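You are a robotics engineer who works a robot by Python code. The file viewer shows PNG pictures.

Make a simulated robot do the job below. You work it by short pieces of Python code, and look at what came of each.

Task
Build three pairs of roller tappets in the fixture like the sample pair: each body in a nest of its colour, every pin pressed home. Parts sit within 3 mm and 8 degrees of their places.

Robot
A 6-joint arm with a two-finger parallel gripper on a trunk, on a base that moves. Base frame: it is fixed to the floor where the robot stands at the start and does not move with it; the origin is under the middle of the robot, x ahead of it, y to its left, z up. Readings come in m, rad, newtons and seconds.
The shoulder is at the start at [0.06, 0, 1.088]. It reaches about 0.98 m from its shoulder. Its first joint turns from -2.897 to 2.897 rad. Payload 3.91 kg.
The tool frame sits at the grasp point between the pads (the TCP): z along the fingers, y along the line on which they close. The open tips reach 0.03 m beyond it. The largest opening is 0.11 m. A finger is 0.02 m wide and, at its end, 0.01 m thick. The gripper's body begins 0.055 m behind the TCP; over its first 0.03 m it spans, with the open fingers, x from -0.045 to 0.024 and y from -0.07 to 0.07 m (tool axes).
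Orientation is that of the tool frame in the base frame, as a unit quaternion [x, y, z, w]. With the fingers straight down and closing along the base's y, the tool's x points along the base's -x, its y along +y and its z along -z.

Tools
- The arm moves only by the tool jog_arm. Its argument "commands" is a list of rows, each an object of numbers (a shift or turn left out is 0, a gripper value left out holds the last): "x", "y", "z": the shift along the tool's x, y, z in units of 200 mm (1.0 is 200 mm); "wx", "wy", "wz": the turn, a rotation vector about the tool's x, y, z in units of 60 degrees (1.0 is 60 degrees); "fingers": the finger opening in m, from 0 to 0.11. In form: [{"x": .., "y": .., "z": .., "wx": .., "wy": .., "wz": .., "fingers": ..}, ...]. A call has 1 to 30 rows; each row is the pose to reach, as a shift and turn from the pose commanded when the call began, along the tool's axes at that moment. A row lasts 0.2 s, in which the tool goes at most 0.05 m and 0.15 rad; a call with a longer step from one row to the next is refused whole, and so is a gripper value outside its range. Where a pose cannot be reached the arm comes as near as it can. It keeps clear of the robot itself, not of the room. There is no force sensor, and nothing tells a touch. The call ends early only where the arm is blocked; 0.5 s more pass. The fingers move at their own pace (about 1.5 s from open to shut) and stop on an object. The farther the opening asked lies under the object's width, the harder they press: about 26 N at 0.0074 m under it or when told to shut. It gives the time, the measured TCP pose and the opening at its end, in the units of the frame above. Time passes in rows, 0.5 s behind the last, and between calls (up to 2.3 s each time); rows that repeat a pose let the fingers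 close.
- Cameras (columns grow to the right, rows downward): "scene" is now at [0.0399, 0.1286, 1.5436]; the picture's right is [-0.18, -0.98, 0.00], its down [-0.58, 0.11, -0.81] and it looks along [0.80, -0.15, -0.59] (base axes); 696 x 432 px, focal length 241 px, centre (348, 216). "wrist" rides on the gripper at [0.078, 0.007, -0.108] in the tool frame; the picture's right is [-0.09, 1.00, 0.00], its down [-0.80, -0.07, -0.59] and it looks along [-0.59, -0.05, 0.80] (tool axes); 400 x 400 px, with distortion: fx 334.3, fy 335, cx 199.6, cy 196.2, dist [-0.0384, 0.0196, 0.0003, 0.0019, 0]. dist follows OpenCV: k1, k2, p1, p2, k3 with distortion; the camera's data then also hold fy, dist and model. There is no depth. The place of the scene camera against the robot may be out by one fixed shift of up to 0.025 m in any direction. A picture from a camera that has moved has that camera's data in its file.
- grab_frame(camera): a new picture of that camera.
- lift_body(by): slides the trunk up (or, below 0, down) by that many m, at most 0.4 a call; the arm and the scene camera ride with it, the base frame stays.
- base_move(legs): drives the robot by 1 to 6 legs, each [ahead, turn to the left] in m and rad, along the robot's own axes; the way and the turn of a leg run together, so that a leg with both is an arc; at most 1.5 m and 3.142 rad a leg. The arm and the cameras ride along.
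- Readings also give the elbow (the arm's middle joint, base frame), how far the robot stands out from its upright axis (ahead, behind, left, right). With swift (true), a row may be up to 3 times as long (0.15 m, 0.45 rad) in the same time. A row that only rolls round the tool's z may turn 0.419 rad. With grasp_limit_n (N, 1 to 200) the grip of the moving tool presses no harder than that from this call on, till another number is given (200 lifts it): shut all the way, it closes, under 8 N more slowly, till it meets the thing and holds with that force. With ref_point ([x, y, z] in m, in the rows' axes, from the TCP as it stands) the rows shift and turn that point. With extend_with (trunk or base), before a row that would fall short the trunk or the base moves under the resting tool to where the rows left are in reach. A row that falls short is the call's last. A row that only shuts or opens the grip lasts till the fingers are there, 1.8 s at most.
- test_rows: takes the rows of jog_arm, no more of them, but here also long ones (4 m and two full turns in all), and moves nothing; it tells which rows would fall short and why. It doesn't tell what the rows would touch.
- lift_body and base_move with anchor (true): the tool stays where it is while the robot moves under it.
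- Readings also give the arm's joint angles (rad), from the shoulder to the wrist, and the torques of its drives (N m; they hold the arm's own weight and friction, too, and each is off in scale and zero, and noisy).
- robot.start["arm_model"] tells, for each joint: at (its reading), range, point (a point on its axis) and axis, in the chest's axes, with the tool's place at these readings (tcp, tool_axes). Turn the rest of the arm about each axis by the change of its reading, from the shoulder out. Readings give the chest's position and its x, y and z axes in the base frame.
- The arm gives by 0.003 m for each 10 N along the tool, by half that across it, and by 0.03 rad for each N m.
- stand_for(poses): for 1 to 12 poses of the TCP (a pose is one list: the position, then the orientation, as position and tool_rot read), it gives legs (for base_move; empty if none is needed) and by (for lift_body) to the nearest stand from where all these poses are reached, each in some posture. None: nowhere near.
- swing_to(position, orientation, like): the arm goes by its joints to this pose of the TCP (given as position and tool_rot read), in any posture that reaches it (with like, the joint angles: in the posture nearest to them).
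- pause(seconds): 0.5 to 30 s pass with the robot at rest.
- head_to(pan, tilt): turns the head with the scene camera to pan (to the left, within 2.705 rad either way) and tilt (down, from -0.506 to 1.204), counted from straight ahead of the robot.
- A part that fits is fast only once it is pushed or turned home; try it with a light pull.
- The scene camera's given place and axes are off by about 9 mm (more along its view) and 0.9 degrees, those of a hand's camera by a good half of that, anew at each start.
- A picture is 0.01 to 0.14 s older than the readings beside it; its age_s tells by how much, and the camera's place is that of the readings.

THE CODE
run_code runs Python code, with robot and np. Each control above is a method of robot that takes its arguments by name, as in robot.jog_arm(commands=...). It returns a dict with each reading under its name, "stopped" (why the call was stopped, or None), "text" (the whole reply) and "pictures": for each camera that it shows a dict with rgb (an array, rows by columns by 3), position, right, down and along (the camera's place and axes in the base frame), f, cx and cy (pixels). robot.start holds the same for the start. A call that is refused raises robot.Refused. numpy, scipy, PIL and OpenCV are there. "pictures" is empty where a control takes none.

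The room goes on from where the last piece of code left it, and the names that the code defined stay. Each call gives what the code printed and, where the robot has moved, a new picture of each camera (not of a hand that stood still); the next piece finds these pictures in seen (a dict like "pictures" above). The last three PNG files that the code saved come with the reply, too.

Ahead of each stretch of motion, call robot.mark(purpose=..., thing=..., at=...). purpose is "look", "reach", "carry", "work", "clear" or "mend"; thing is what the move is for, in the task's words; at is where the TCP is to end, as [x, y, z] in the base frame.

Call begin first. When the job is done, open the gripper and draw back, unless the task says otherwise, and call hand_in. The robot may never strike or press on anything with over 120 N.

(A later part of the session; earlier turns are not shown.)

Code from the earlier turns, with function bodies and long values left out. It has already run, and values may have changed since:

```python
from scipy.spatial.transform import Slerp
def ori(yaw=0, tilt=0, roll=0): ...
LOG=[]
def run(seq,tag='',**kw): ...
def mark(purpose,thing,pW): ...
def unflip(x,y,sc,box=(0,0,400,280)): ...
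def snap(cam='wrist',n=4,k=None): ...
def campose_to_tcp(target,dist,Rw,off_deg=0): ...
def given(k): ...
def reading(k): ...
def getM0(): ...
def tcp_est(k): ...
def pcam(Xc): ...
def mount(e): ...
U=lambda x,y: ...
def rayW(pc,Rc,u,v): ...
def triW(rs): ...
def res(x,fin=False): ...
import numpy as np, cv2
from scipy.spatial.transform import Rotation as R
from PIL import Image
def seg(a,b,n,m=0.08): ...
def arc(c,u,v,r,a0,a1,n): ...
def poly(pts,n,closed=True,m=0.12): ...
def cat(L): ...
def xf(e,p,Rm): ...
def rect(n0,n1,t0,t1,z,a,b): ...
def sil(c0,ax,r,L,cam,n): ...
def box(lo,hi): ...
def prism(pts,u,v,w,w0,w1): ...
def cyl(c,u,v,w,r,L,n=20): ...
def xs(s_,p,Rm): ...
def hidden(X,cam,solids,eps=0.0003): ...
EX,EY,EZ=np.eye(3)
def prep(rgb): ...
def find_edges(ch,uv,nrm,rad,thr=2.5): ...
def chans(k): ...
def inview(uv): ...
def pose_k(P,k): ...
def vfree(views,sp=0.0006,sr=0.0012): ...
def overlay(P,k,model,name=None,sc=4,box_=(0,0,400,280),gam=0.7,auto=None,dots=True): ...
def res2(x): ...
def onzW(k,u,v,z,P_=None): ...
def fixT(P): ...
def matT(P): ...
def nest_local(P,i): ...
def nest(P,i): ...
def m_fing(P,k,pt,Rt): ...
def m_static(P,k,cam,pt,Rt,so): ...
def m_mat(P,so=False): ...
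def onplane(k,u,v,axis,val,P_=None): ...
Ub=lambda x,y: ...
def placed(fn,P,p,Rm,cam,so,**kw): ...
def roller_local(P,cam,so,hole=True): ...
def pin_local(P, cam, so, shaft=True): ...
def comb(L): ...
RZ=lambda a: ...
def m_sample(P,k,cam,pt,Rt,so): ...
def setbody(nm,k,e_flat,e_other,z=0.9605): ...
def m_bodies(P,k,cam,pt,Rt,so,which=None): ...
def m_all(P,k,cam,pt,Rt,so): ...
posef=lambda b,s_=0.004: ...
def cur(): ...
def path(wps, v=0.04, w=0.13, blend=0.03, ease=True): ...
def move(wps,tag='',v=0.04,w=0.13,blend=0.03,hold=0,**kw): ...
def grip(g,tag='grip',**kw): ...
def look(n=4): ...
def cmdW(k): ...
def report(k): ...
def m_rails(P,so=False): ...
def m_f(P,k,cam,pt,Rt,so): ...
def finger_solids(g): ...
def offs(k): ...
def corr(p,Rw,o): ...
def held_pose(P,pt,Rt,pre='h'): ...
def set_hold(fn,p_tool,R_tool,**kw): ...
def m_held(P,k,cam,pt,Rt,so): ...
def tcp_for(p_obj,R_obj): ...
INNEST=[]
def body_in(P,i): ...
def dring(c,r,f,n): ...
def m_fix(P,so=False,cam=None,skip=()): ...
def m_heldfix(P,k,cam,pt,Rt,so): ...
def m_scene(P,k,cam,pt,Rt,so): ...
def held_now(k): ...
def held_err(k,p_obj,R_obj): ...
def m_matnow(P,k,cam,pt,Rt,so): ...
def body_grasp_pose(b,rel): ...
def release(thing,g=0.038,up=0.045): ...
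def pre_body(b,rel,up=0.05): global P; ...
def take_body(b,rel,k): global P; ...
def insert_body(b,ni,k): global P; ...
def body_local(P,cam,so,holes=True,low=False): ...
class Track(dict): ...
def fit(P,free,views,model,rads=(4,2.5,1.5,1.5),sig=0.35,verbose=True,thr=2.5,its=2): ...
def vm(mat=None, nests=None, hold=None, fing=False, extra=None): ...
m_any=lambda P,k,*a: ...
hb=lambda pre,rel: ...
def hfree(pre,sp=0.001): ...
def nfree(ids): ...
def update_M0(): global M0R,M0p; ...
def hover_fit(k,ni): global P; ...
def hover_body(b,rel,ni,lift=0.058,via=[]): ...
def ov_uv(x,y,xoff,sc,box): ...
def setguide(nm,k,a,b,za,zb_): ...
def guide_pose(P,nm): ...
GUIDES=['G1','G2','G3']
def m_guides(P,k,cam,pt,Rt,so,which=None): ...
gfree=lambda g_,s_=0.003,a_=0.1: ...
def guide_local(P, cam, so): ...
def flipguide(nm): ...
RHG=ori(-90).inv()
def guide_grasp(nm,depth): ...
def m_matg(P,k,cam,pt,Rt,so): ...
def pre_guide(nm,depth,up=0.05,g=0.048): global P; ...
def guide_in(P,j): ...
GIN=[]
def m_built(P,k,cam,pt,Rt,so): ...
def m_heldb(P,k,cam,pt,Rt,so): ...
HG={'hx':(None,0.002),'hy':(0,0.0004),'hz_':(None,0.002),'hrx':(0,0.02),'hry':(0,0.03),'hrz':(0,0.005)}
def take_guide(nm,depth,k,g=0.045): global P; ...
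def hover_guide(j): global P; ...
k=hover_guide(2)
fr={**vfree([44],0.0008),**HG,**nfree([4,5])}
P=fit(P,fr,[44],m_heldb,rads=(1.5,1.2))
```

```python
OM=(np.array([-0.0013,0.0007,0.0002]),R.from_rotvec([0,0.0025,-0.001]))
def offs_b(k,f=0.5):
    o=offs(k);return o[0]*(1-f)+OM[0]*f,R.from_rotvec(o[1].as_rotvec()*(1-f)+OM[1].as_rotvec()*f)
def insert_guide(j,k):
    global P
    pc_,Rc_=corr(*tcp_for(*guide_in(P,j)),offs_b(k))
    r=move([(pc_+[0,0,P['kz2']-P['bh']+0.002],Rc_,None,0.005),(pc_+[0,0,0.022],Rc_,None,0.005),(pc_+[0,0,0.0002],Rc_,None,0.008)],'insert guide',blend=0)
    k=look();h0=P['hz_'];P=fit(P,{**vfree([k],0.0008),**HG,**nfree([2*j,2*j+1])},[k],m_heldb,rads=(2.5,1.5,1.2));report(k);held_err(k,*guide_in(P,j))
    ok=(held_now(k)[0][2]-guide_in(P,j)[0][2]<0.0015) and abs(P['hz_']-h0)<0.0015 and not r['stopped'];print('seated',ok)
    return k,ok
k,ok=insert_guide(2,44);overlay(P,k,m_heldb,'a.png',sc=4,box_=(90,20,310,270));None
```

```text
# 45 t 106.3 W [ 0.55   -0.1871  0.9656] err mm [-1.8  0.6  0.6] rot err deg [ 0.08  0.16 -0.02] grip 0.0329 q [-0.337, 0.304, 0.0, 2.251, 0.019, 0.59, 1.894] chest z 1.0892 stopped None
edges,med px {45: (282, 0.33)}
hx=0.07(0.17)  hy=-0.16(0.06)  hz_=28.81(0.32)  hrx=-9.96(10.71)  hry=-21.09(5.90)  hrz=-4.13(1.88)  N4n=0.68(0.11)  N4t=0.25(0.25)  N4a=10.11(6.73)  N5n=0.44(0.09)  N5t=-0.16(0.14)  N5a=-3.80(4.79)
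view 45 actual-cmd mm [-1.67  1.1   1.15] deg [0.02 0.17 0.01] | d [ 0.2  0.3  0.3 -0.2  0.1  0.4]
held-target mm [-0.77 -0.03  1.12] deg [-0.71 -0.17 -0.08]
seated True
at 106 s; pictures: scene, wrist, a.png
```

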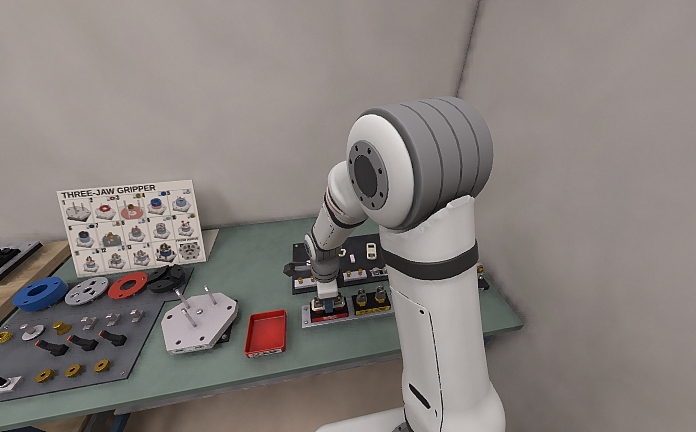

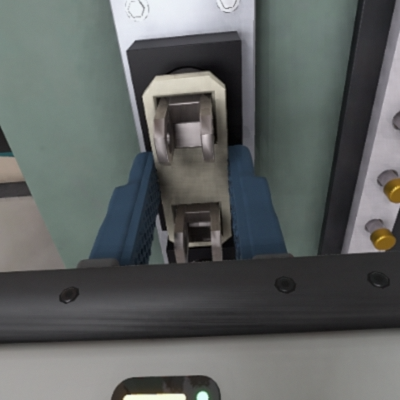

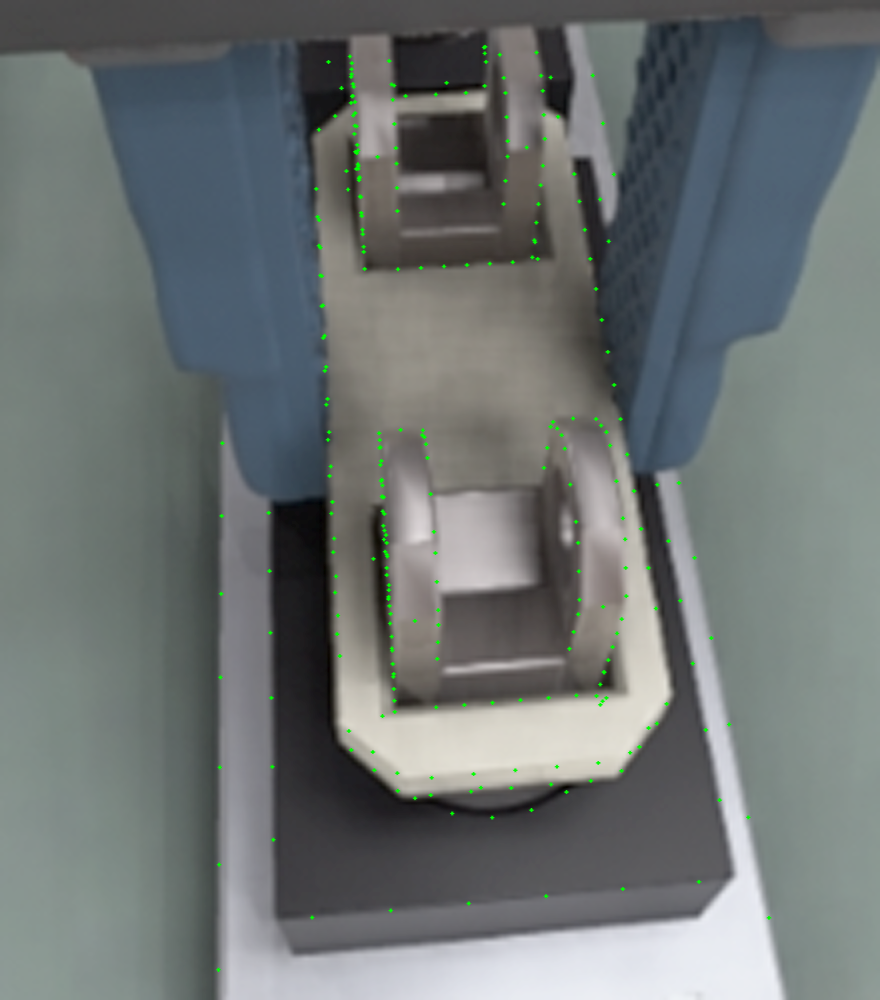

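```python
def m_gfree(j):
    def f(P,k,cam,pt,Rt,so): return comb([m_built(P,k,cam,pt,Rt,so),placed(guide_local,P,*guide_pose(P,'GI%d'%j),cam,so)])
    return f
def check_guide(j):
    global P
    k=look();p,Rm=guide_in(P,j);nm='GI%d'%j;P.update({nm+'n':p[0],nm+'t':p[1],nm+'z':p[2],nm+'a':0,nm+'p':0,nm+'r':0})
    P=fit(P,{**vfree([k],0.0008),**gfree(nm,0.001,0.04)},[k],m_gfree(j),rads=(2.5,1.5,1.2));print('guide above shoulder mm',(P[nm+'z']-p[2])*1000);GIN.append(j);return k
def pre_guide(nm,depth,up=0.062,g=0.046):
    pg,Rg=guide_grasp(nm,depth);p0,R0_=cur();mark('reach','guide',pg);ax=Rg.apply(EZ)
    move([(p0+[0,0,up],R0_),(pg-ax*0.075,Rg,g),(pg-ax*0.035,Rg,g,0.025)],'pre '+nm,blend=0.02)
    return look()
release('guide',g=0.045);k=check_guide(2)
k=pre_guide('G2',-0.0006)
P=fit(P,{**vfree([k],0.0008),**{n:(None,0.0005 if n!='G2a' else 0.01) for n in('G2n','G2t','G2z','G2a')}},[k],m_matg,rads=(3,2,1.2));report(k)
overlay(P,k,m_matg,'a.png',sc=3);None
```

```text
# 46 t 106.9 W [ 0.5502 -0.187   0.9653] err mm [-1.5  0.7  0.3] rot err deg [ 0.08  0.16 -0.02] grip 0.0449 q [-0.337, 0.305, 0.0, 2.251, 0.019, 0.59, 1.894] chest z 1.0892 stopped None
edges,med px {46: (289, 0.27)}
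GI2n=550.12(0.06)  GI2t=-185.85(0.17)  GI2z=937.15(0.33)  GI2a=2.52(1.97)  GI2p=7.62(6.11)  GI2r=-19.19(10.17)
guide above shoulder mm 0.9411274081571053
# 47 t 109.6 W [ 0.7972 -0.2316  0.954 ] err mm [-1.7  0.6  1.1] rot err deg [0.26 0.25 0.07] grip 0.0457 q [-0.136, 0.764, 0.0, 1.454, 0.007, 0.927, 2.087] chest z 1.0892 stopped None
edges,med px {47: (168, 0.14)}
G2n=799.03(0.12)  G2t=-231.57(0.14)  G2z=887.30(0.25)  G2a=-383.21(2.05)
view 47 actual-cmd mm [-2.42 -0.38 -0.06] deg [ 0.23  0.29 -0.02] | d [-0.1 -0.3 -0.8 -0.4 -0.2 -0.2]
at 110 s; pictures: scene, wrist, a.png
```

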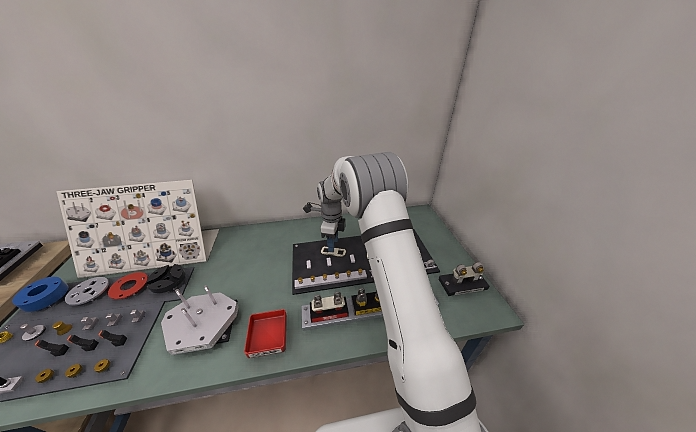

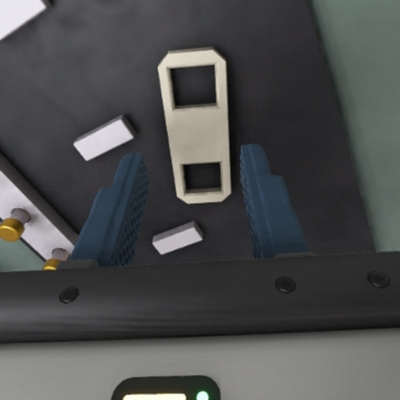

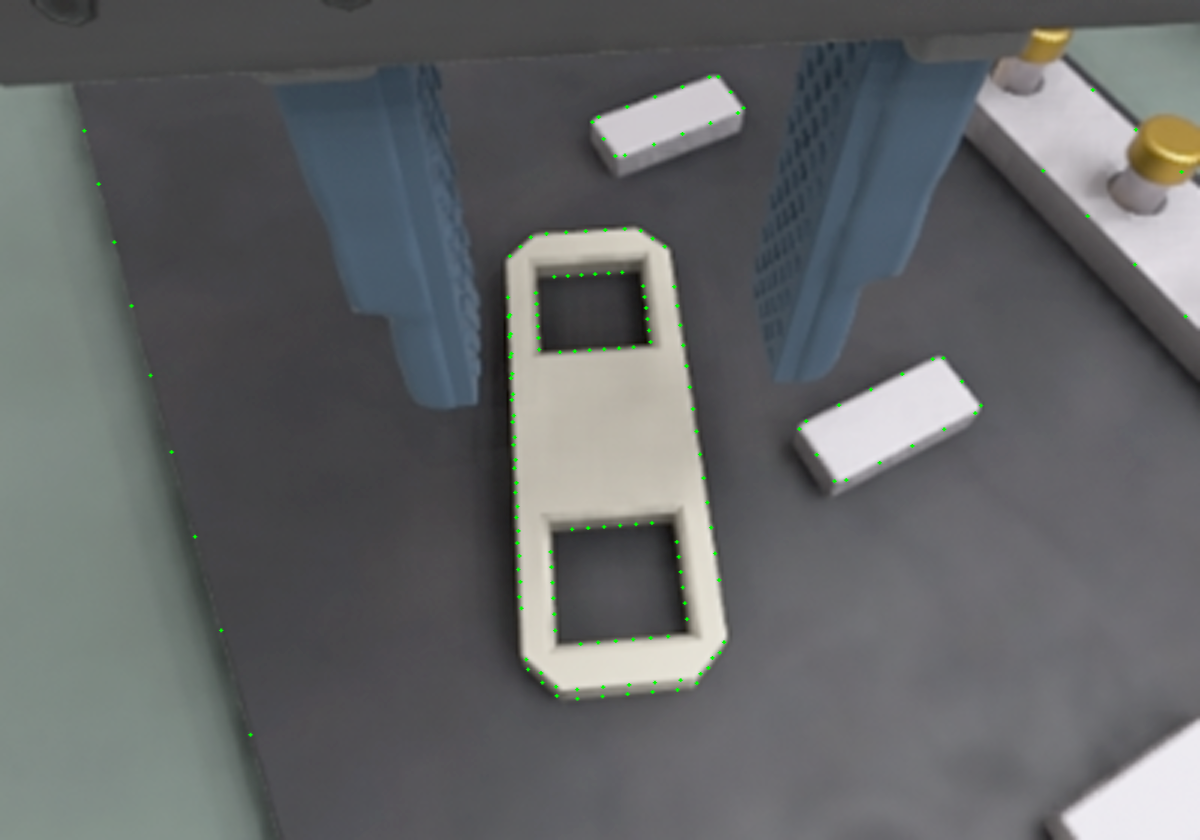

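```python
def hover_guide(j):
    global P
    pe,Re=tcp_for(*guide_in(P,j));ph=pe+[0.0013,-0.0007,P['kz2']-P['bh']+0.006];mark('carry','guide',pe);p0,R0_=cur()
    move([([p0[0],p0[1],ph[2]-0.015],R0_),(ph+[0.06,0.25*(p0[1]-ph[1]),0.022],Slerp([0,1],R.concatenate([R0_,Re]))(0.8)),(ph+[0,0,0.015],Re),(ph,Re,None,0.015)],'hover guide',blend=0.03)
    k=look();P=fit(P,{**vfree([k],0.0008),**HG},[k],m_heldb,rads=(3,2))
    P=fit(P,{**vfree([k],0.0008),**HG,**nfree([2*j,2*j+1])},[k],m_heldb,rads=(1.5,1.2));report(k);held_err(k,*guide_in(P,j));return k
P['Nz']=-0.0002
k=take_guide('G2',-0.0006,47,g=0.043)
assert abs(LOG[k]['grip_width']-0.033)<0.002
k=hover_guide(1);overlay(P,k,m_heldb,'a.png',sc=4,box_=(90,20,310,270));None
```

```text
# 48 t 110.7 W [ 0.8004 -0.2313  0.9181] err mm [-0.8  0.6  0.1] rot err deg [ 0.01  0.2  -0.02] grip 0.0428 q [-0.141, 0.817, 0.0, 1.461, -0.007, 0.864, 2.1] chest z 1.0892 stopped None
# 49 t 111.5 W [ 0.8005 -0.2313  0.9181] err mm [-0.7  0.6  0.1] rot err deg [0.07 0.35 0.14] grip 0.0328 q [-0.141, 0.817, 0.0, 1.459, -0.003, 0.867, 2.096] chest z 1.0892 stopped None
edges,med px {49: (120, 0.15)}
hx=-0.05(0.15)  hy=-0.12(0.05)  hz_=31.53(0.29)  hrx=-7.21(8.66)  hry=-2.50(4.24)  hrz=-1.61(1.54)
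# 50 t 114.2 W [ 0.5503 -0.3113  1.0079] err mm [-1.2  1.3  0.5] rot err deg [-0.15  0.   -0.08] grip 0.0328 q [-0.016, 0.175, 0.0, 2.283, 0.002, 0.689, 1.587] chest z 1.0892 stopped None
edges,med px {50: (349, 0.26)}
hx=-0.04(0.16)  hy=-0.06(0.05)  hz_=31.59(0.30)  hrx=-9.34(8.82)  hry=-2.40(4.42)  hrz=-1.85(1.57)
edges,med px {50: (337, 0.21)}
hx=-0.06(0.16)  hy=-0.06(0.05)  hz_=31.61(0.30)  hrx=-8.90(8.84)  hry=-2.26(4.40)  hrz=-1.84(1.57)  N2n=-0.10(0.13)  N2t=-0.51(0.27)  N2a=4.96(14.57)  N3n=-0.02(0.09)  N3t=-0.27(0.12)  N3a=-10.83(7.01)
view 50 actual-cmd mm [-2.01  0.52  0.3 ] deg [-0.18  0.01 -0.03] | d [-0.2 -0.6 -0.4 -0.3  0.4  1. ]
held-target mm [-0.56 -0.08 39.58] deg [-0.16 -0.08  0.14]
at 114 s; pictures: scene, wrist, a.png
```

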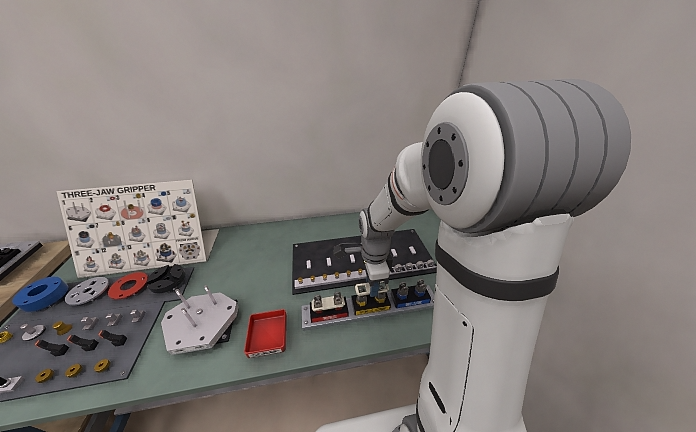

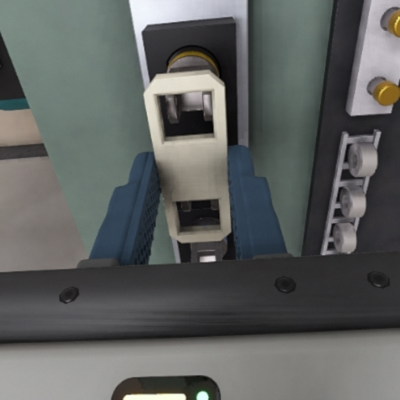

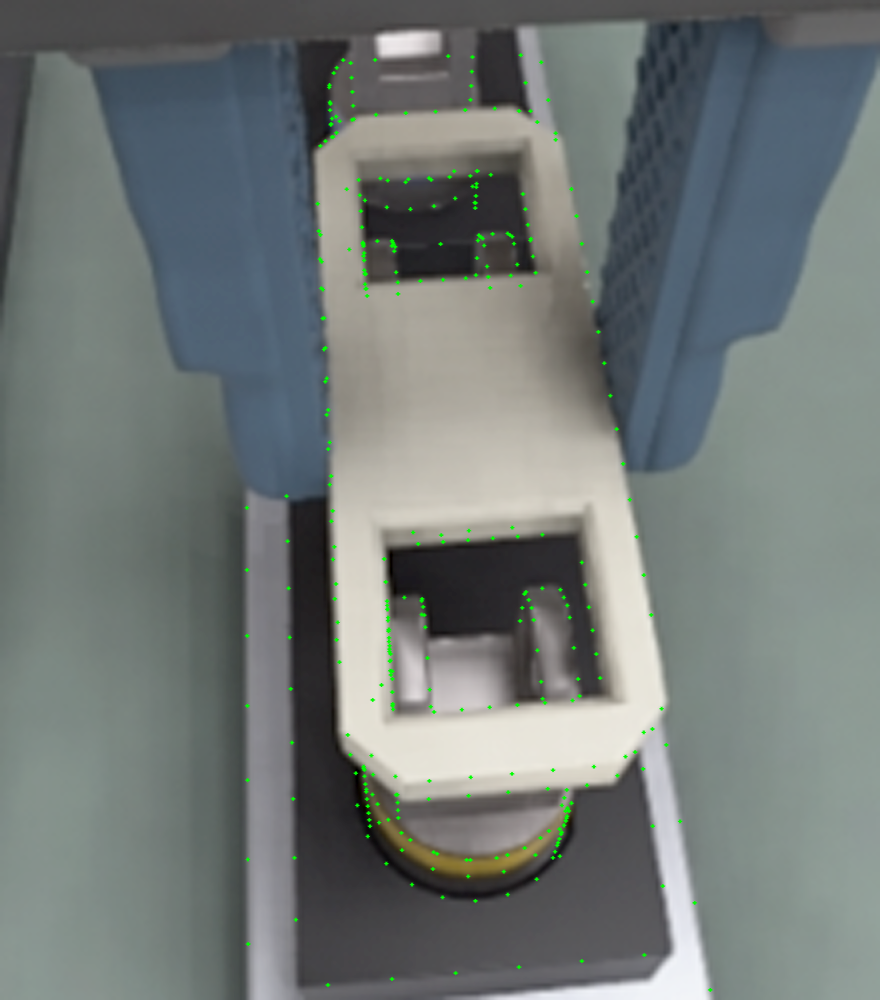

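```python
k,ok=insert_guide(1,50);ims=[overlay(P,k,m_heldb,sc=3,box_=(90,20,310,270),dots=False)]
if ok:
    release('guide',g=0.045);k=check_guide(1)
    k=pre_guide('G3',0.002)
    P=fit(P,{**vfree([k],0.0008),**gfree('G3',0.0005,0.02)},[k],m_matg,rads=(3,2,1.2));report(k)
    ims.append(overlay(P,k,m_matg,sc=3,box_=(40,20,360,270)))
Image.fromarray(np.hstack(ims)).save('a.png')
```

```text
# 51 t 116.1 W [ 0.5515 -0.3123  0.9673] err mm [-0.4  0.4 -0.7] rot err deg [-0.29  0.08 -0.05] grip 0.0328 q [-0.014, 0.262, 0.0, 2.311, 0.0, 0.576, 1.588] chest z 1.0892 stopped None
edges,med px {51: (283, 0.41)}
hx=0.19(0.17)  hy=-0.10(0.06)  hz_=31.34(0.33)  hrx=-12.68(11.21)  hry=-1.14(5.91)  hrz=-0.39(1.98)  N2n=0.22(0.11)  N2t=-0.09(0.24)  N2a=12.35(6.77)  N3n=0.22(0.09)  N3t=-0.40(0.15)  N3a=-7.43(5.17)
view 51 actual-cmd mm [-0.91  0.12  0.28] deg [-0.29  0.13 -0.  ] | d [ 0.2 -0.1  0.8  0.1  0.6  0.6]
held-target mm [ 0.4  -0.49  0.5 ] deg [-0.14 -0.16 -0.12]
seated True
# 52 t 116.9 W [ 0.5515 -0.3123  0.9671] err mm [-0.4  0.4 -0.9] rot err deg [ 0.35 -0.04  0.14] grip 0.0449 q [-0.009, 0.262, 0.0, 2.313, 0.017, 0.574, 1.567] chest z 1.0892 stopped None
edges,med px {52: (290, 0.27)}
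GI1n=550.70(0.07)  GI1t=-312.02(0.17)  GI1z=937.57(0.33)  GI1a=1.65(2.00)  GI1p=10.05(5.55)  GI1r=-19.76(10.28)
guide above shoulder mm 1.0936716721303696
# 53 t 120.4 W [ 0.7773 -0.374   0.9568] err mm [-1.4  0.1 -0.2] rot err deg [ 0.17  0.24 -0.4 ] grip 0.0459 q [0.105, 0.784, 0.0, 1.412, 0.028, 1.108, 0.115] chest z 1.0892 stopped None
edges,med px {53: (140, 0.1)}
G3n=768.33(0.13)  G3t=-371.68(0.10)  G3z=895.00(0.32)  G3a=1339.78(2.07)  G3p=157.78(4.58)  G3r=34.56(8.04)
view 53 actual-cmd mm [-1.06 -0.91  0.65] deg [ 0.2   0.23 -0.35] | d [ 0.4 -0.6  0.1 -0.2  0.1  0.4]
at 120 s; pictures: scene, wrist, a.png
```

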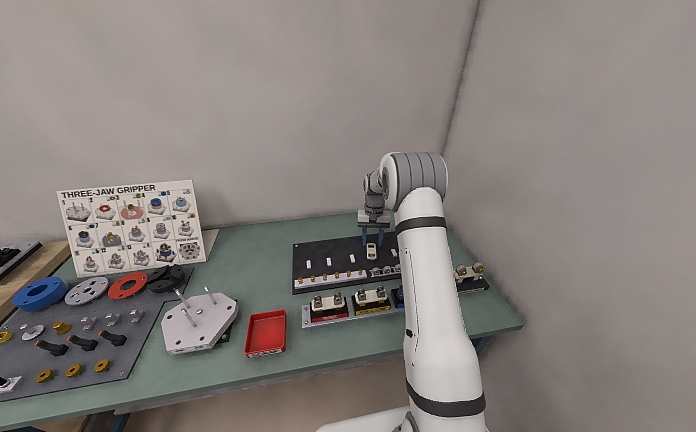

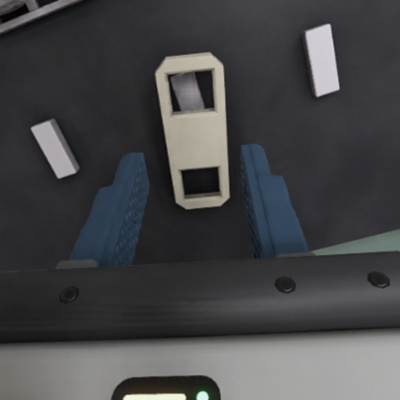

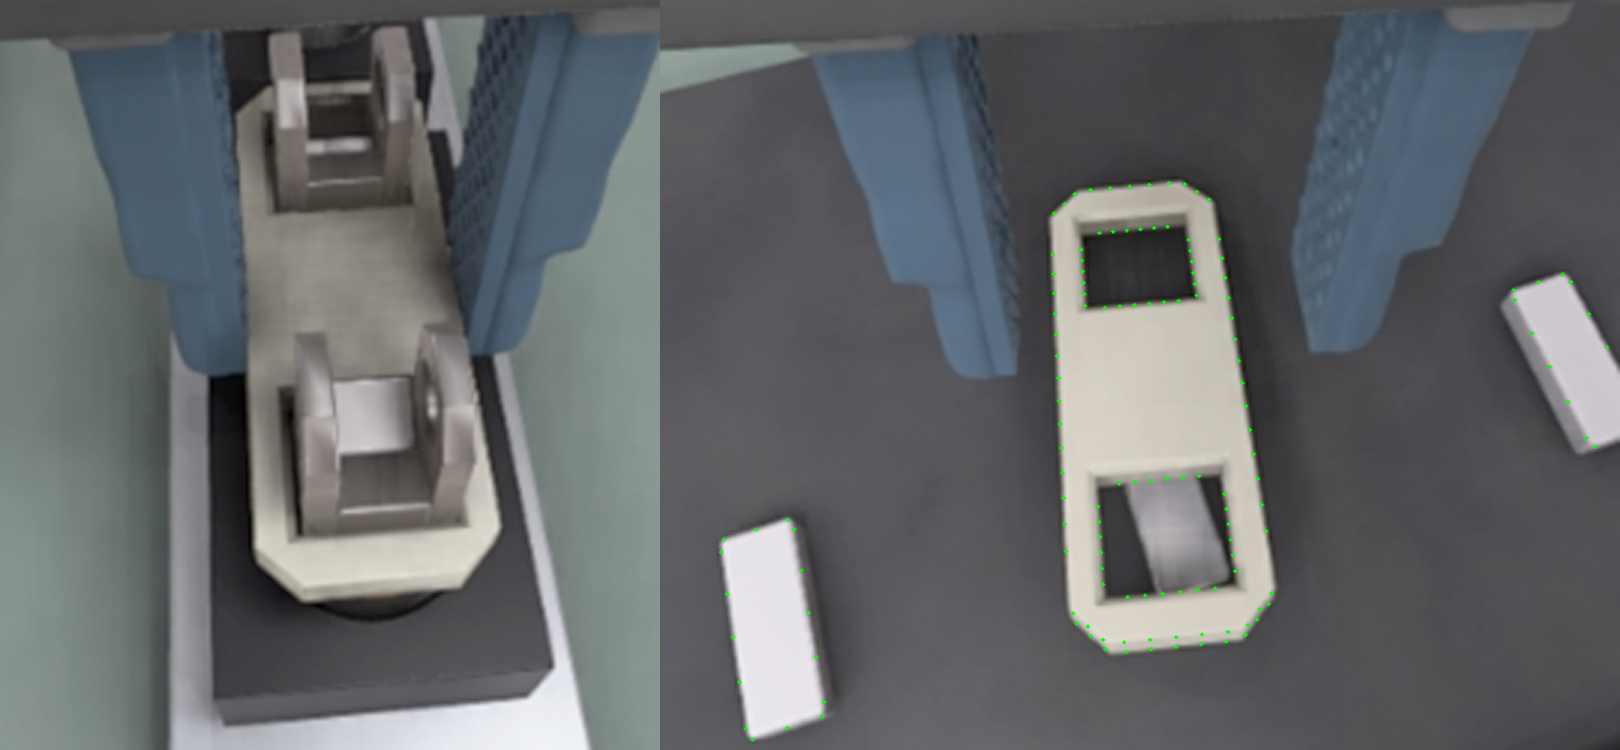

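```python
k=take_guide('G3',0.002,53)
assert abs(LOG[k]['grip_width']-0.033)<0.002
k=hover_guide(0);overlay(P,k,m_heldb,'a.png',sc=4,box_=(90,20,310,270));None
```

```text
# 54 t 121.9 W [ 0.7729 -0.371   0.9219] err mm [-1.5  1.   0. ] rot err deg [-0.02  0.22 -0.01] grip 0.0454 q [0.096, 0.815, 0.0, 1.457, 0.019, 1.023, 0.119] chest z 1.0892 stopped None
# 55 t 122.5 W [ 0.7732 -0.371   0.9219] err mm [-1.2  1.   0. ] rot err deg [-0.02  0.22 -0.01] grip 0.0332 q [0.096, 0.817, 0.0, 1.456, 0.019, 1.023, 0.119] chest z 1.0892 stopped None
edges,med px {55: (107, 0.13)}
hx=-0.64(0.15)  hy=-0.18(0.05)  hz_=28.08(0.28)  hrx=20.43(8.95)  hry=1.15(4.20)  hrz=-2.03(1.54)
# 56 t 125.8 W [ 0.5486 -0.4383  1.0041] err mm [-2.  -1.1  0.2] rot err deg [ 0.06  0.18 -0.18] grip 0.0332 q [0.319, 0.208, 0.0, 2.25, 0.01, 0.667, 1.25] chest z 1.0892 stopped None
edges,med px {56: (280, 0.27)}
hx=-0.60(0.16)  hy=-0.16(0.06)  hz_=28.18(0.30)  hrx=15.61(9.41)  hry=1.80(4.32)  hrz=-3.54(1.68)
edges,med px {56: (274, 0.24)}
hx=-0.62(0.16)  hy=-0.16(0.06)  hz_=28.21(0.30)  hrx=16.58(9.45)  hry=1.55(4.31)  hrz=-3.53(1.68)  N0n=-0.24(0.17)  N0t=-0.22(0.41)  N0a=-14.66(19.71)  N1n=-0.31(0.09)  N1t=-0.36(0.12)  N1a=4.31(7.32)
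view 56 actual-cmd mm [-2.29 -1.1   0.34] deg [ 0.09  0.25 -0.13] | d [ 0.5 -0.4  0.3  0.   0.6  0.1]
held-target mm [-0.97 -1.36 39.57] deg [ 0.12  0.02 -0.23]
at 126 s; pictures: scene, wrist, a.png
```

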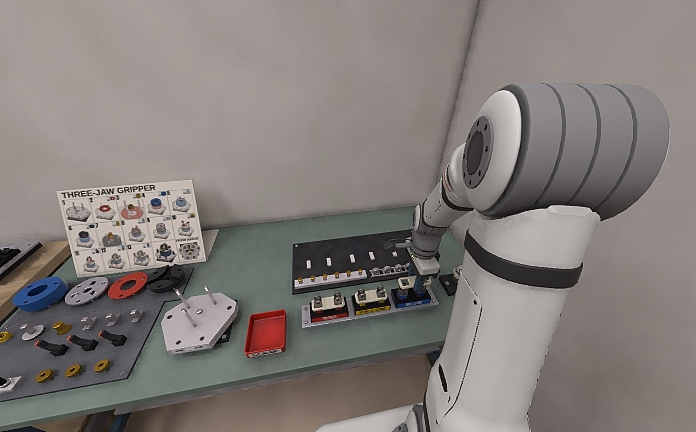

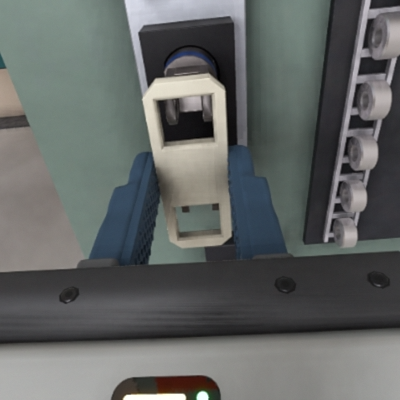

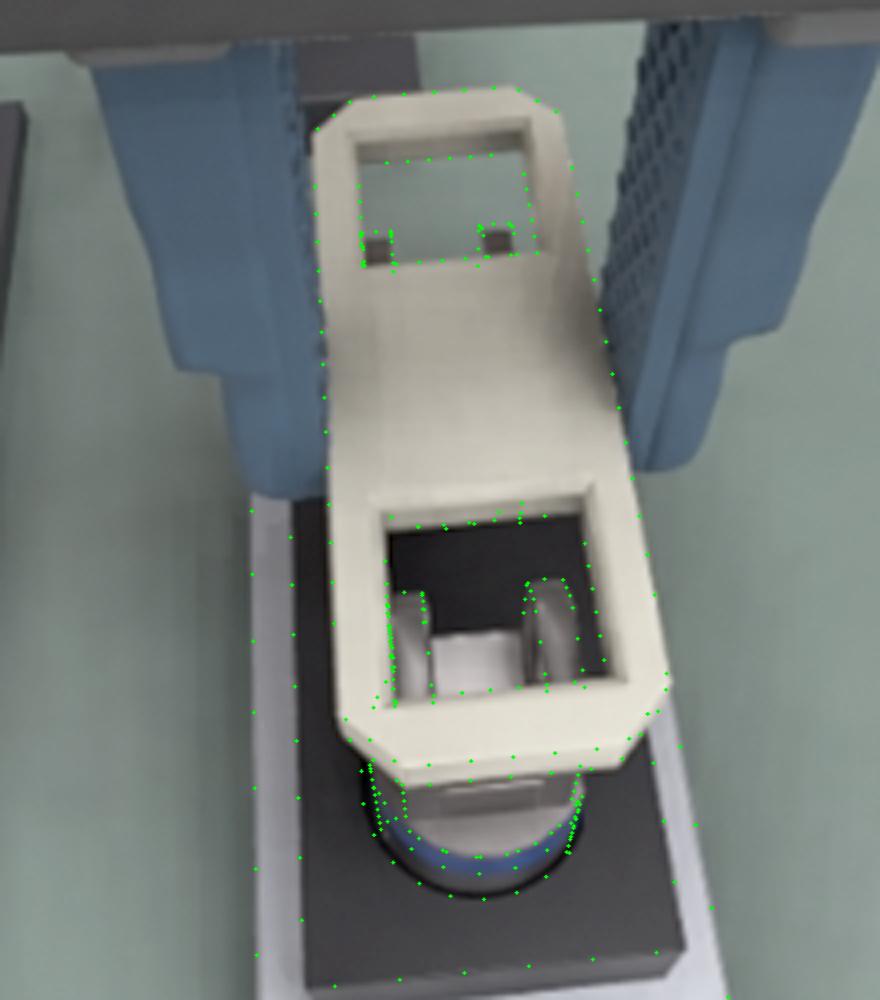

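```python
k,ok=insert_guide(0,56);overlay(P,k,m_heldb,'a.png',sc=3,box_=(90,20,310,270),dots=False)
if ok:
    release('guide',g=0.045);k=check_guide(0)
for i,xy in enumerate([(1257,945),(1072,965),(882,984),(688,1003),(493,1020),(293,1037)]):
    c=onzW(4,*U(*xy),0.912);P.update({'O%dn'%i:c[0],'O%dt'%i:c[1],'O%da'%i:0.0});print(np.round(c,4))
P['Oz']=0.902;ROLL=list(range(6))
def roller_pose(P,i): return np.array([P['O%dn'%i],P['O%dt'%i],P['Oz']]),RZ(P['O%da'%i])
def m_rolls(P,k,cam,pt,Rt,so):
    e,S=comb([placed(roller_local,P,*roller_pose(P,i),cam,so) for i in ROLL])
    return e,S+[box((0.65,-0.6,0.88),(0.69,-0.33,0.8925))]
overlay(P,7,m_rolls,'b.png',sc=5,box_=(40,0,360,150));overlay(P,9,m_rolls,'c.png',sc=5,box_=(310,0,400,270));None
```

```text
# 57 t 127.7 W [ 0.549  -0.4377  0.9645] err mm [-2.  -1.1 -0.1] rot err deg [ 0.13  0.16 -0.37] grip 0.0332 q [0.316, 0.29, 0.0, 2.279, 0.01, 0.555, 1.251] chest z 1.0892 stopped None
edges,med px {57: (256, 0.26)}
hx=-0.18(0.17)  hy=-0.04(0.06)  hz_=27.73(0.30)  hrx=-1.03(11.05)  hry=20.27(6.58)  hrz=-1.07(1.83)  N0n=-0.27(0.12)  N0t=0.27(0.28)  N0a=-15.71(7.85)  N1n=-0.38(0.09)  N1t=-0.10(0.15)  N1a=9.38(4.86)
view 57 actual-cmd mm [-2.05 -0.26  1.01] deg [ 0.16  0.2  -0.33] | d [-0.3  0.6  0.7  0.3  0.7  0.4]
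held-target mm [-0.1   0.05  1.41] deg [ 1.18 -1.01 -0.41]
seated True
# 58 t 128.5 W [ 0.5493 -0.4376  0.9644] err mm [-1.7 -1.  -0.2] rot err deg [ 0.12  0.16 -0.21] grip 0.045 q [0.316, 0.291, 0.0, 2.279, 0.012, 0.555, 1.251] chest z 1.0892 stopped None
edges,med px {58: (259, 0.22)}
GI0n=549.62(0.07)  GI0t=-437.14(0.18)  GI0z=937.41(0.34)  GI0a=-5.34(2.09)  GI0p=10.19(6.40)  GI0r=-0.48(11.93)
guide above shoulder mm 0.9398469005801324
[ 0.6697 -0.5582  0.912 ]
[ 0.6696 -0.5198  0.912 ]
[ 0.6696 -0.4812  0.912 ]
[ 0.6695 -0.4426  0.912 ]
[ 0.6696 -0.4044  0.912 ]
[ 0.6697 -0.3657  0.912 ]
at 129 s; pictures: scene, wrist, a.png, b.png, c.png
```

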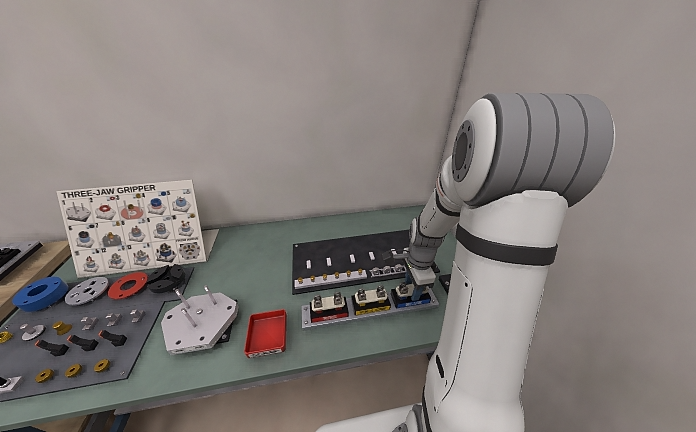

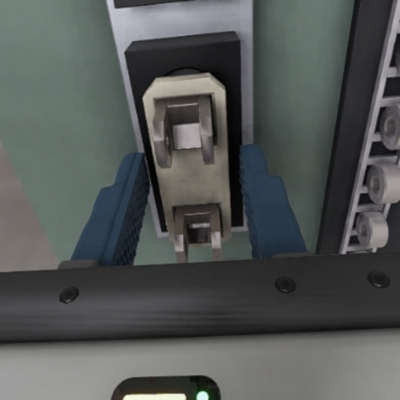

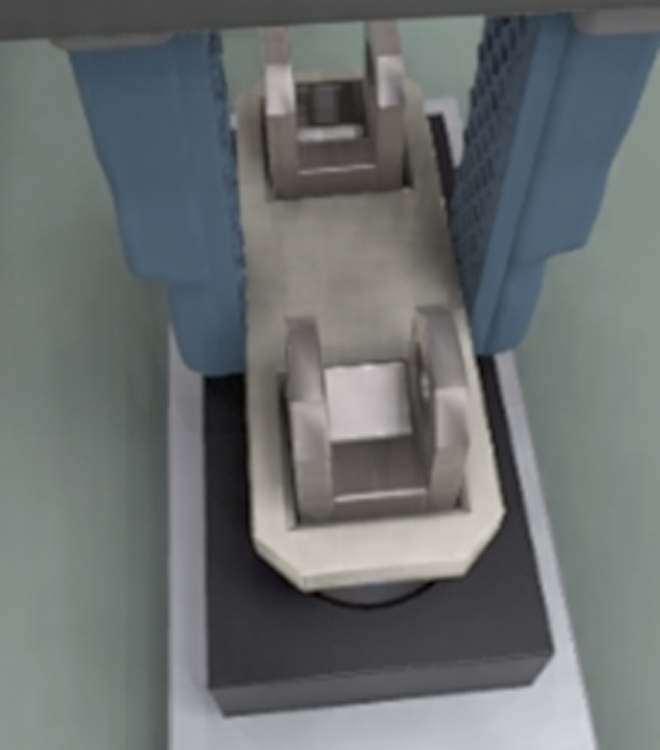

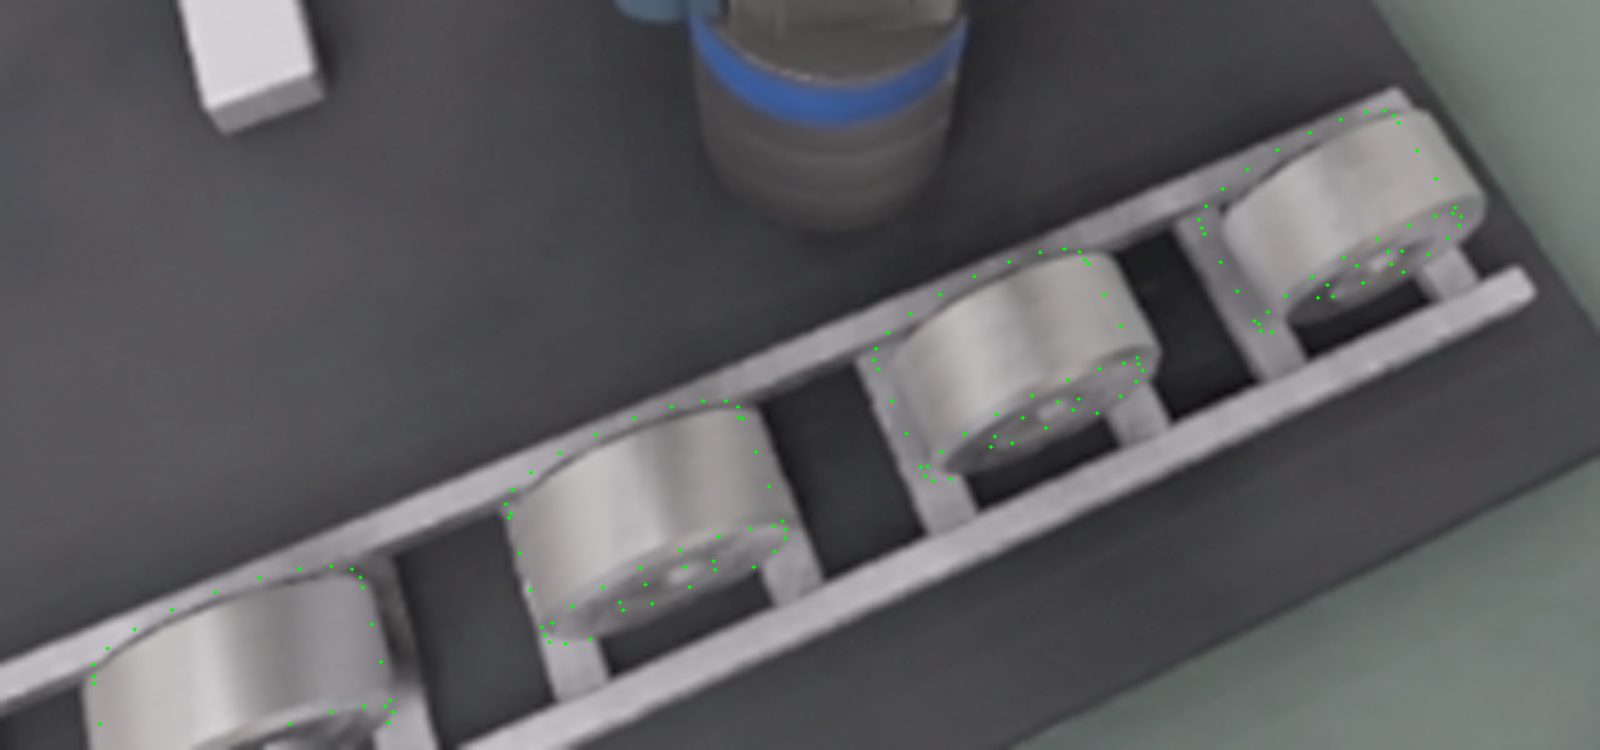

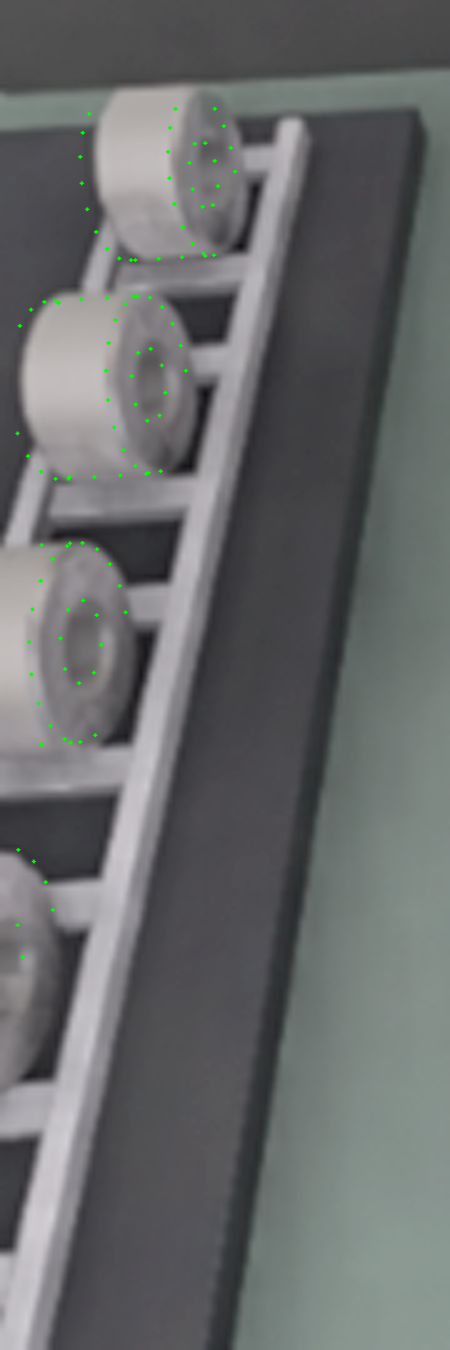

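```python
for i in range(6): P['O%dt'%i]=-0.5625+0.04*i;P['O%dn'%i]=0.6695
P['Oz']=0.8995;P['rw']=0.0058;P['rr']=0.0122
rv=[1,4,5,7,8,9,11,20,21,26,50,51,56,57,58]
free={'Oz':(None,0.002),**{'O%d%s'%(i,c):(None,0.002) for i in range(6) for c in 'nt'}}
P=fit(P,free,rv,m_rolls,rads=(4,2.5))
free.update({n:(None,0.001) for n in('rr','rw','rhr')});free.update({'O%da'%i:(0,0.03) for i in range(6)})
P=fit(P,free,rv,m_rolls,rads=(2,1.5,1.2))
overlay(P,7,m_rolls,'b.png',sc=5,box_=(40,0,360,150));overlay(P,3,m_rolls,'c.png',sc=9,box_=(300,50,400,140));None
```

```text
edges,med px {1: (179, 0.48), 4: (244, 0.81), 5: (138, 0.77), 7: (140, 0.7), 8: (159, 0.51), 9: (99, 0.51), 11: (115, 0.68), 20: (176, 0.5), 21: (90, 0.52), 26: (64, 0.66), 50: (107, 0.44), 51: (61, 0.53), 56: (188, 0.52), 57: (84, 0.53), 58: (85, 0.59)}
Oz=900.09(0.05)  O0n=669.45(0.05)  O0t=-562.19(0.08)  O1n=669.39(0.04)  O1t=-522.26(0.06)  O2n=669.40(0.04)  O2t=-482.34(0.05)  O3n=669.55(0.05)  O3t=-442.33(0.05)  O4n=669.43(0.06)  O4t=-402.14(0.07)  O5n=669.94(0.07)  O5t=-362.26(0.08)
edges,med px {1: (165, 0.34), 4: (195, 0.47), 5: (124, 0.49), 7: (124, 0.46), 8: (138, 0.35), 9: (89, 0.38), 11: (105, 0.54), 20: (164, 0.4), 21: (85, 0.43), 26: (56, 0.42), 50: (94, 0.31), 51: (52, 0.3), 56: (175, 0.36), 57: (76, 0.37), 58: (76, 0.38)}
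Oz=899.41(0.05)  O0n=669.53(0.05)  O0t=-562.33(0.07)  O1n=669.43(0.04)  O1t=-522.29(0.06)  O2n=669.38(0.04)  O2t=-482.36(0.05)  O3n=669.50(0.05)  O3t=-442.03(0.05)  O4n=669.45(0.06)  O4t=-402.06(0.06)  O5n=669.58(0.07)  O5t=-361.90(0.08)  rr=12.74(0.02)  rw=5.78(0.02)  rhr=6.25(0.05)  O0a=17.00(5.30)  O1a=10.76(4.44)  O2a=0.12(4.34)  O3a=24.86(5.01)  O4a=15.74(6.53)  O5a=14.76(7.77)
at 129 s; pictures: b.png, c.png
```

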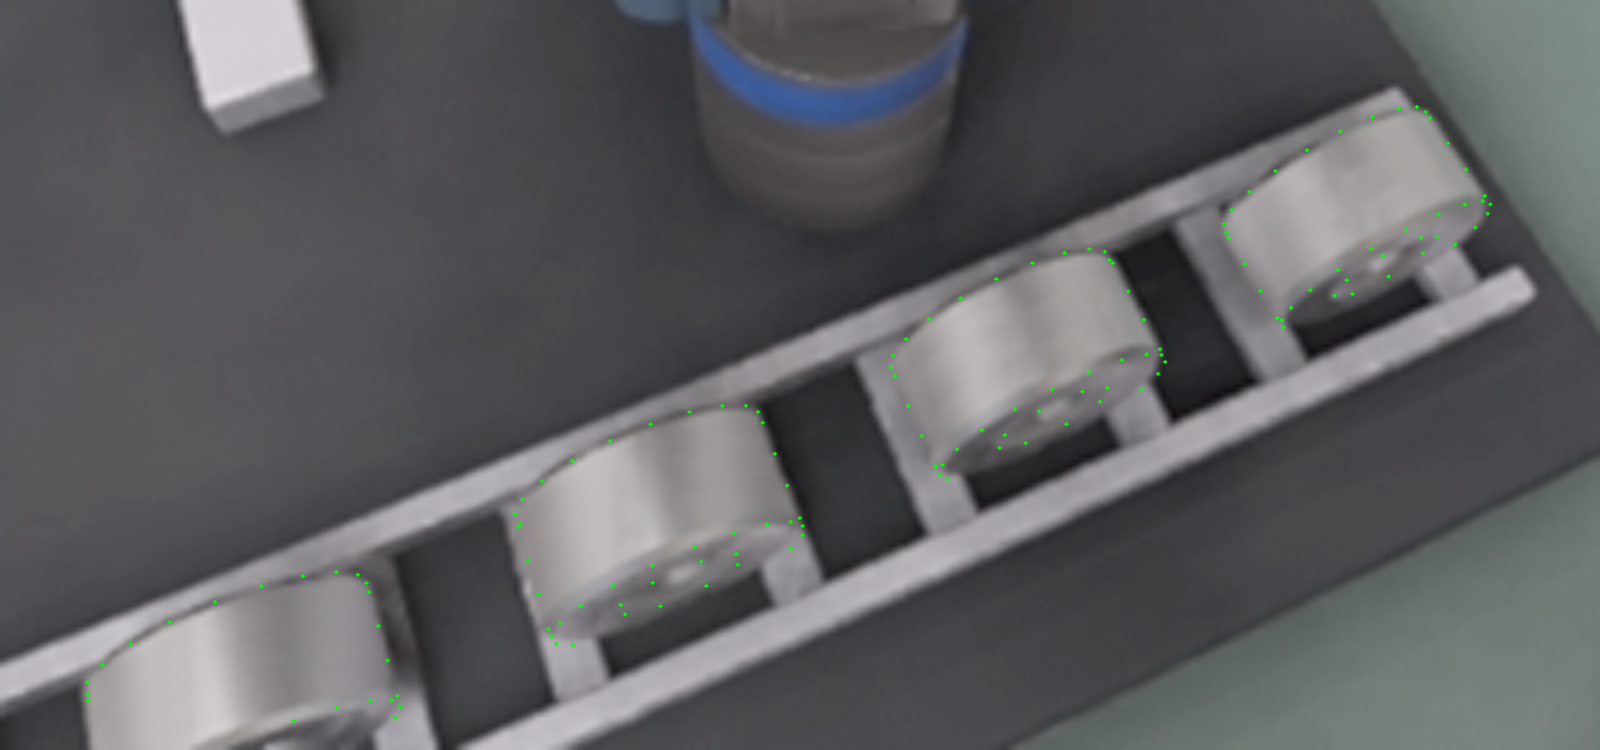

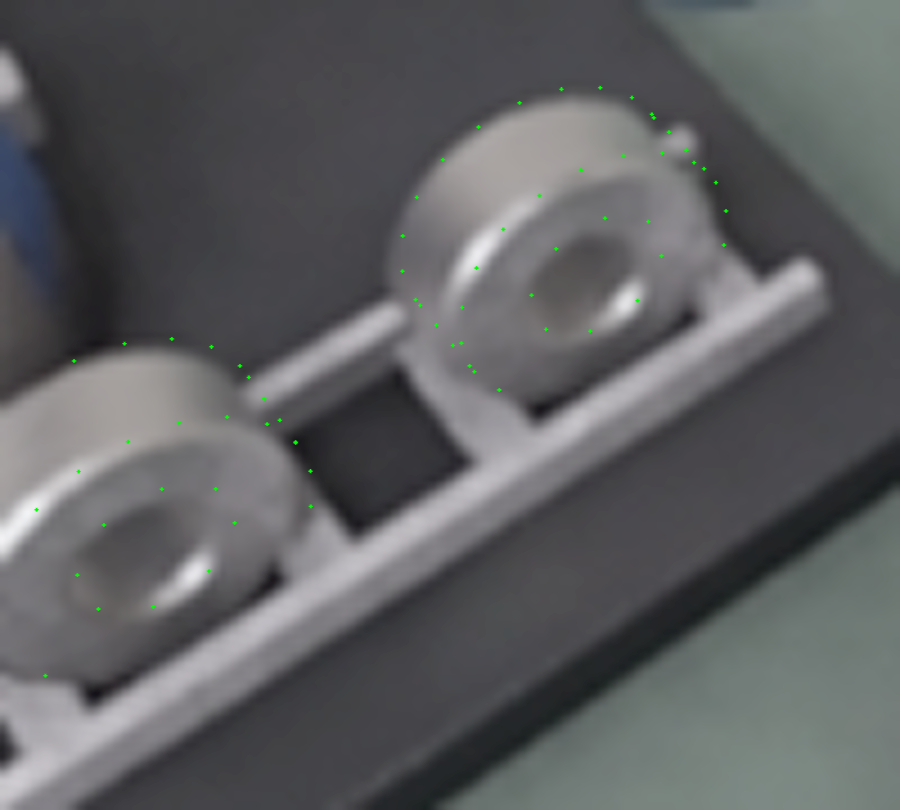

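```python
P.update(rr=0.013,rw=0.006,rc=0.0007)
def roller_local(P,cam,so,hole=True):
    r,w,c=P['rr'],P['rw'],P['rc'];sg=1 if cam[0]>0 else -1
    a0=np.degrees(np.arctan2(cam[2],cam[1]))
    L=[arc((-sg*(w-c),0,0),EY,EZ,r,a0-75,a0+75,14),arc((sg*(w-c/2),0,0),EY,EZ,r-c/2,a0-80,a0+80,12),arc((sg*w,0,0),EY,EZ,r-c,a0+100,a0+260,12),sil((-w+c,0,0),EX,r,2*(w-c),cam,4)]
    if hole: L.append(arc((sg*w,0,0),EY,EZ,P['rhr'],0,360,10))
    return cat(L),[cyl((-w+c,0,0),EY,EZ,EX,r,2*(w-c),32),cyl((-w,0,0),EY,EZ,EX,r-c,2*w,32)] if so else []
for i in range(6): P['O%da'%i]=0.0
RDEP=0.0045;RHR=ori(0).inv()
def roller_grasp(i):
    p,_=roller_pose(P,i);Rt=ori(0);return p-Rt.apply([P['fxo'],0,0.03-RDEP]),Rt
def m_matr(P,k,cam,pt,Rt,so): return comb([m_mat(P,so),m_rolls(P,k,cam,pt,Rt,so),m_built(P,k,cam,pt,Rt,so)])
def pre_roller(i,up=0.06,g=0.0297):
    global P
    pg,Rg=roller_grasp(i);p0,R0_=cur();mark('reach','roller',pg);pc_,Rc_=corr(pg,Rg,OM)
    move([(p0+[0,0,up],R0_),(np.r_[pc_[:2],p0[2]+up-0.02],Rc_,g),(pc_+[0,0,0.024],Rc_,g,0.025)],'pre roller',blend=0.02)
    k=look();P=fit(P,{**vfree([k],0.0008),'O%dn'%i:(None,0.0003),'O%dt'%i:(None,0.0003)},[k],m_matr,rads=(3,2,1.2));report(k);return k
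k=pre_roller(0)
overlay(P,k,m_matr,'a.png',sc=4);None
```

```text
# 59 t 132.2 W [ 0.6701 -0.5634  0.9484] err mm [-1.5 -0.3 -0.3] rot err deg [ 0.4   0.42 -0.16] grip 0.03 q [0.466, 0.618, 0.0, 1.752, 0.003, 0.778, -0.466] chest z 1.0892 stopped None
edges,med px {59: (134, 0.25)}
O0n=669.47(0.12)  O0t=-562.32(0.15)
view 59 actual-cmd mm [-1.82 -0.51 -0.12] deg [ 0.36  0.39 -0.21] | d [ 0.1 -0.4  0.2  0.4 -0.5  0.6]
at 132 s; pictures: scene, wrist, a.png
```

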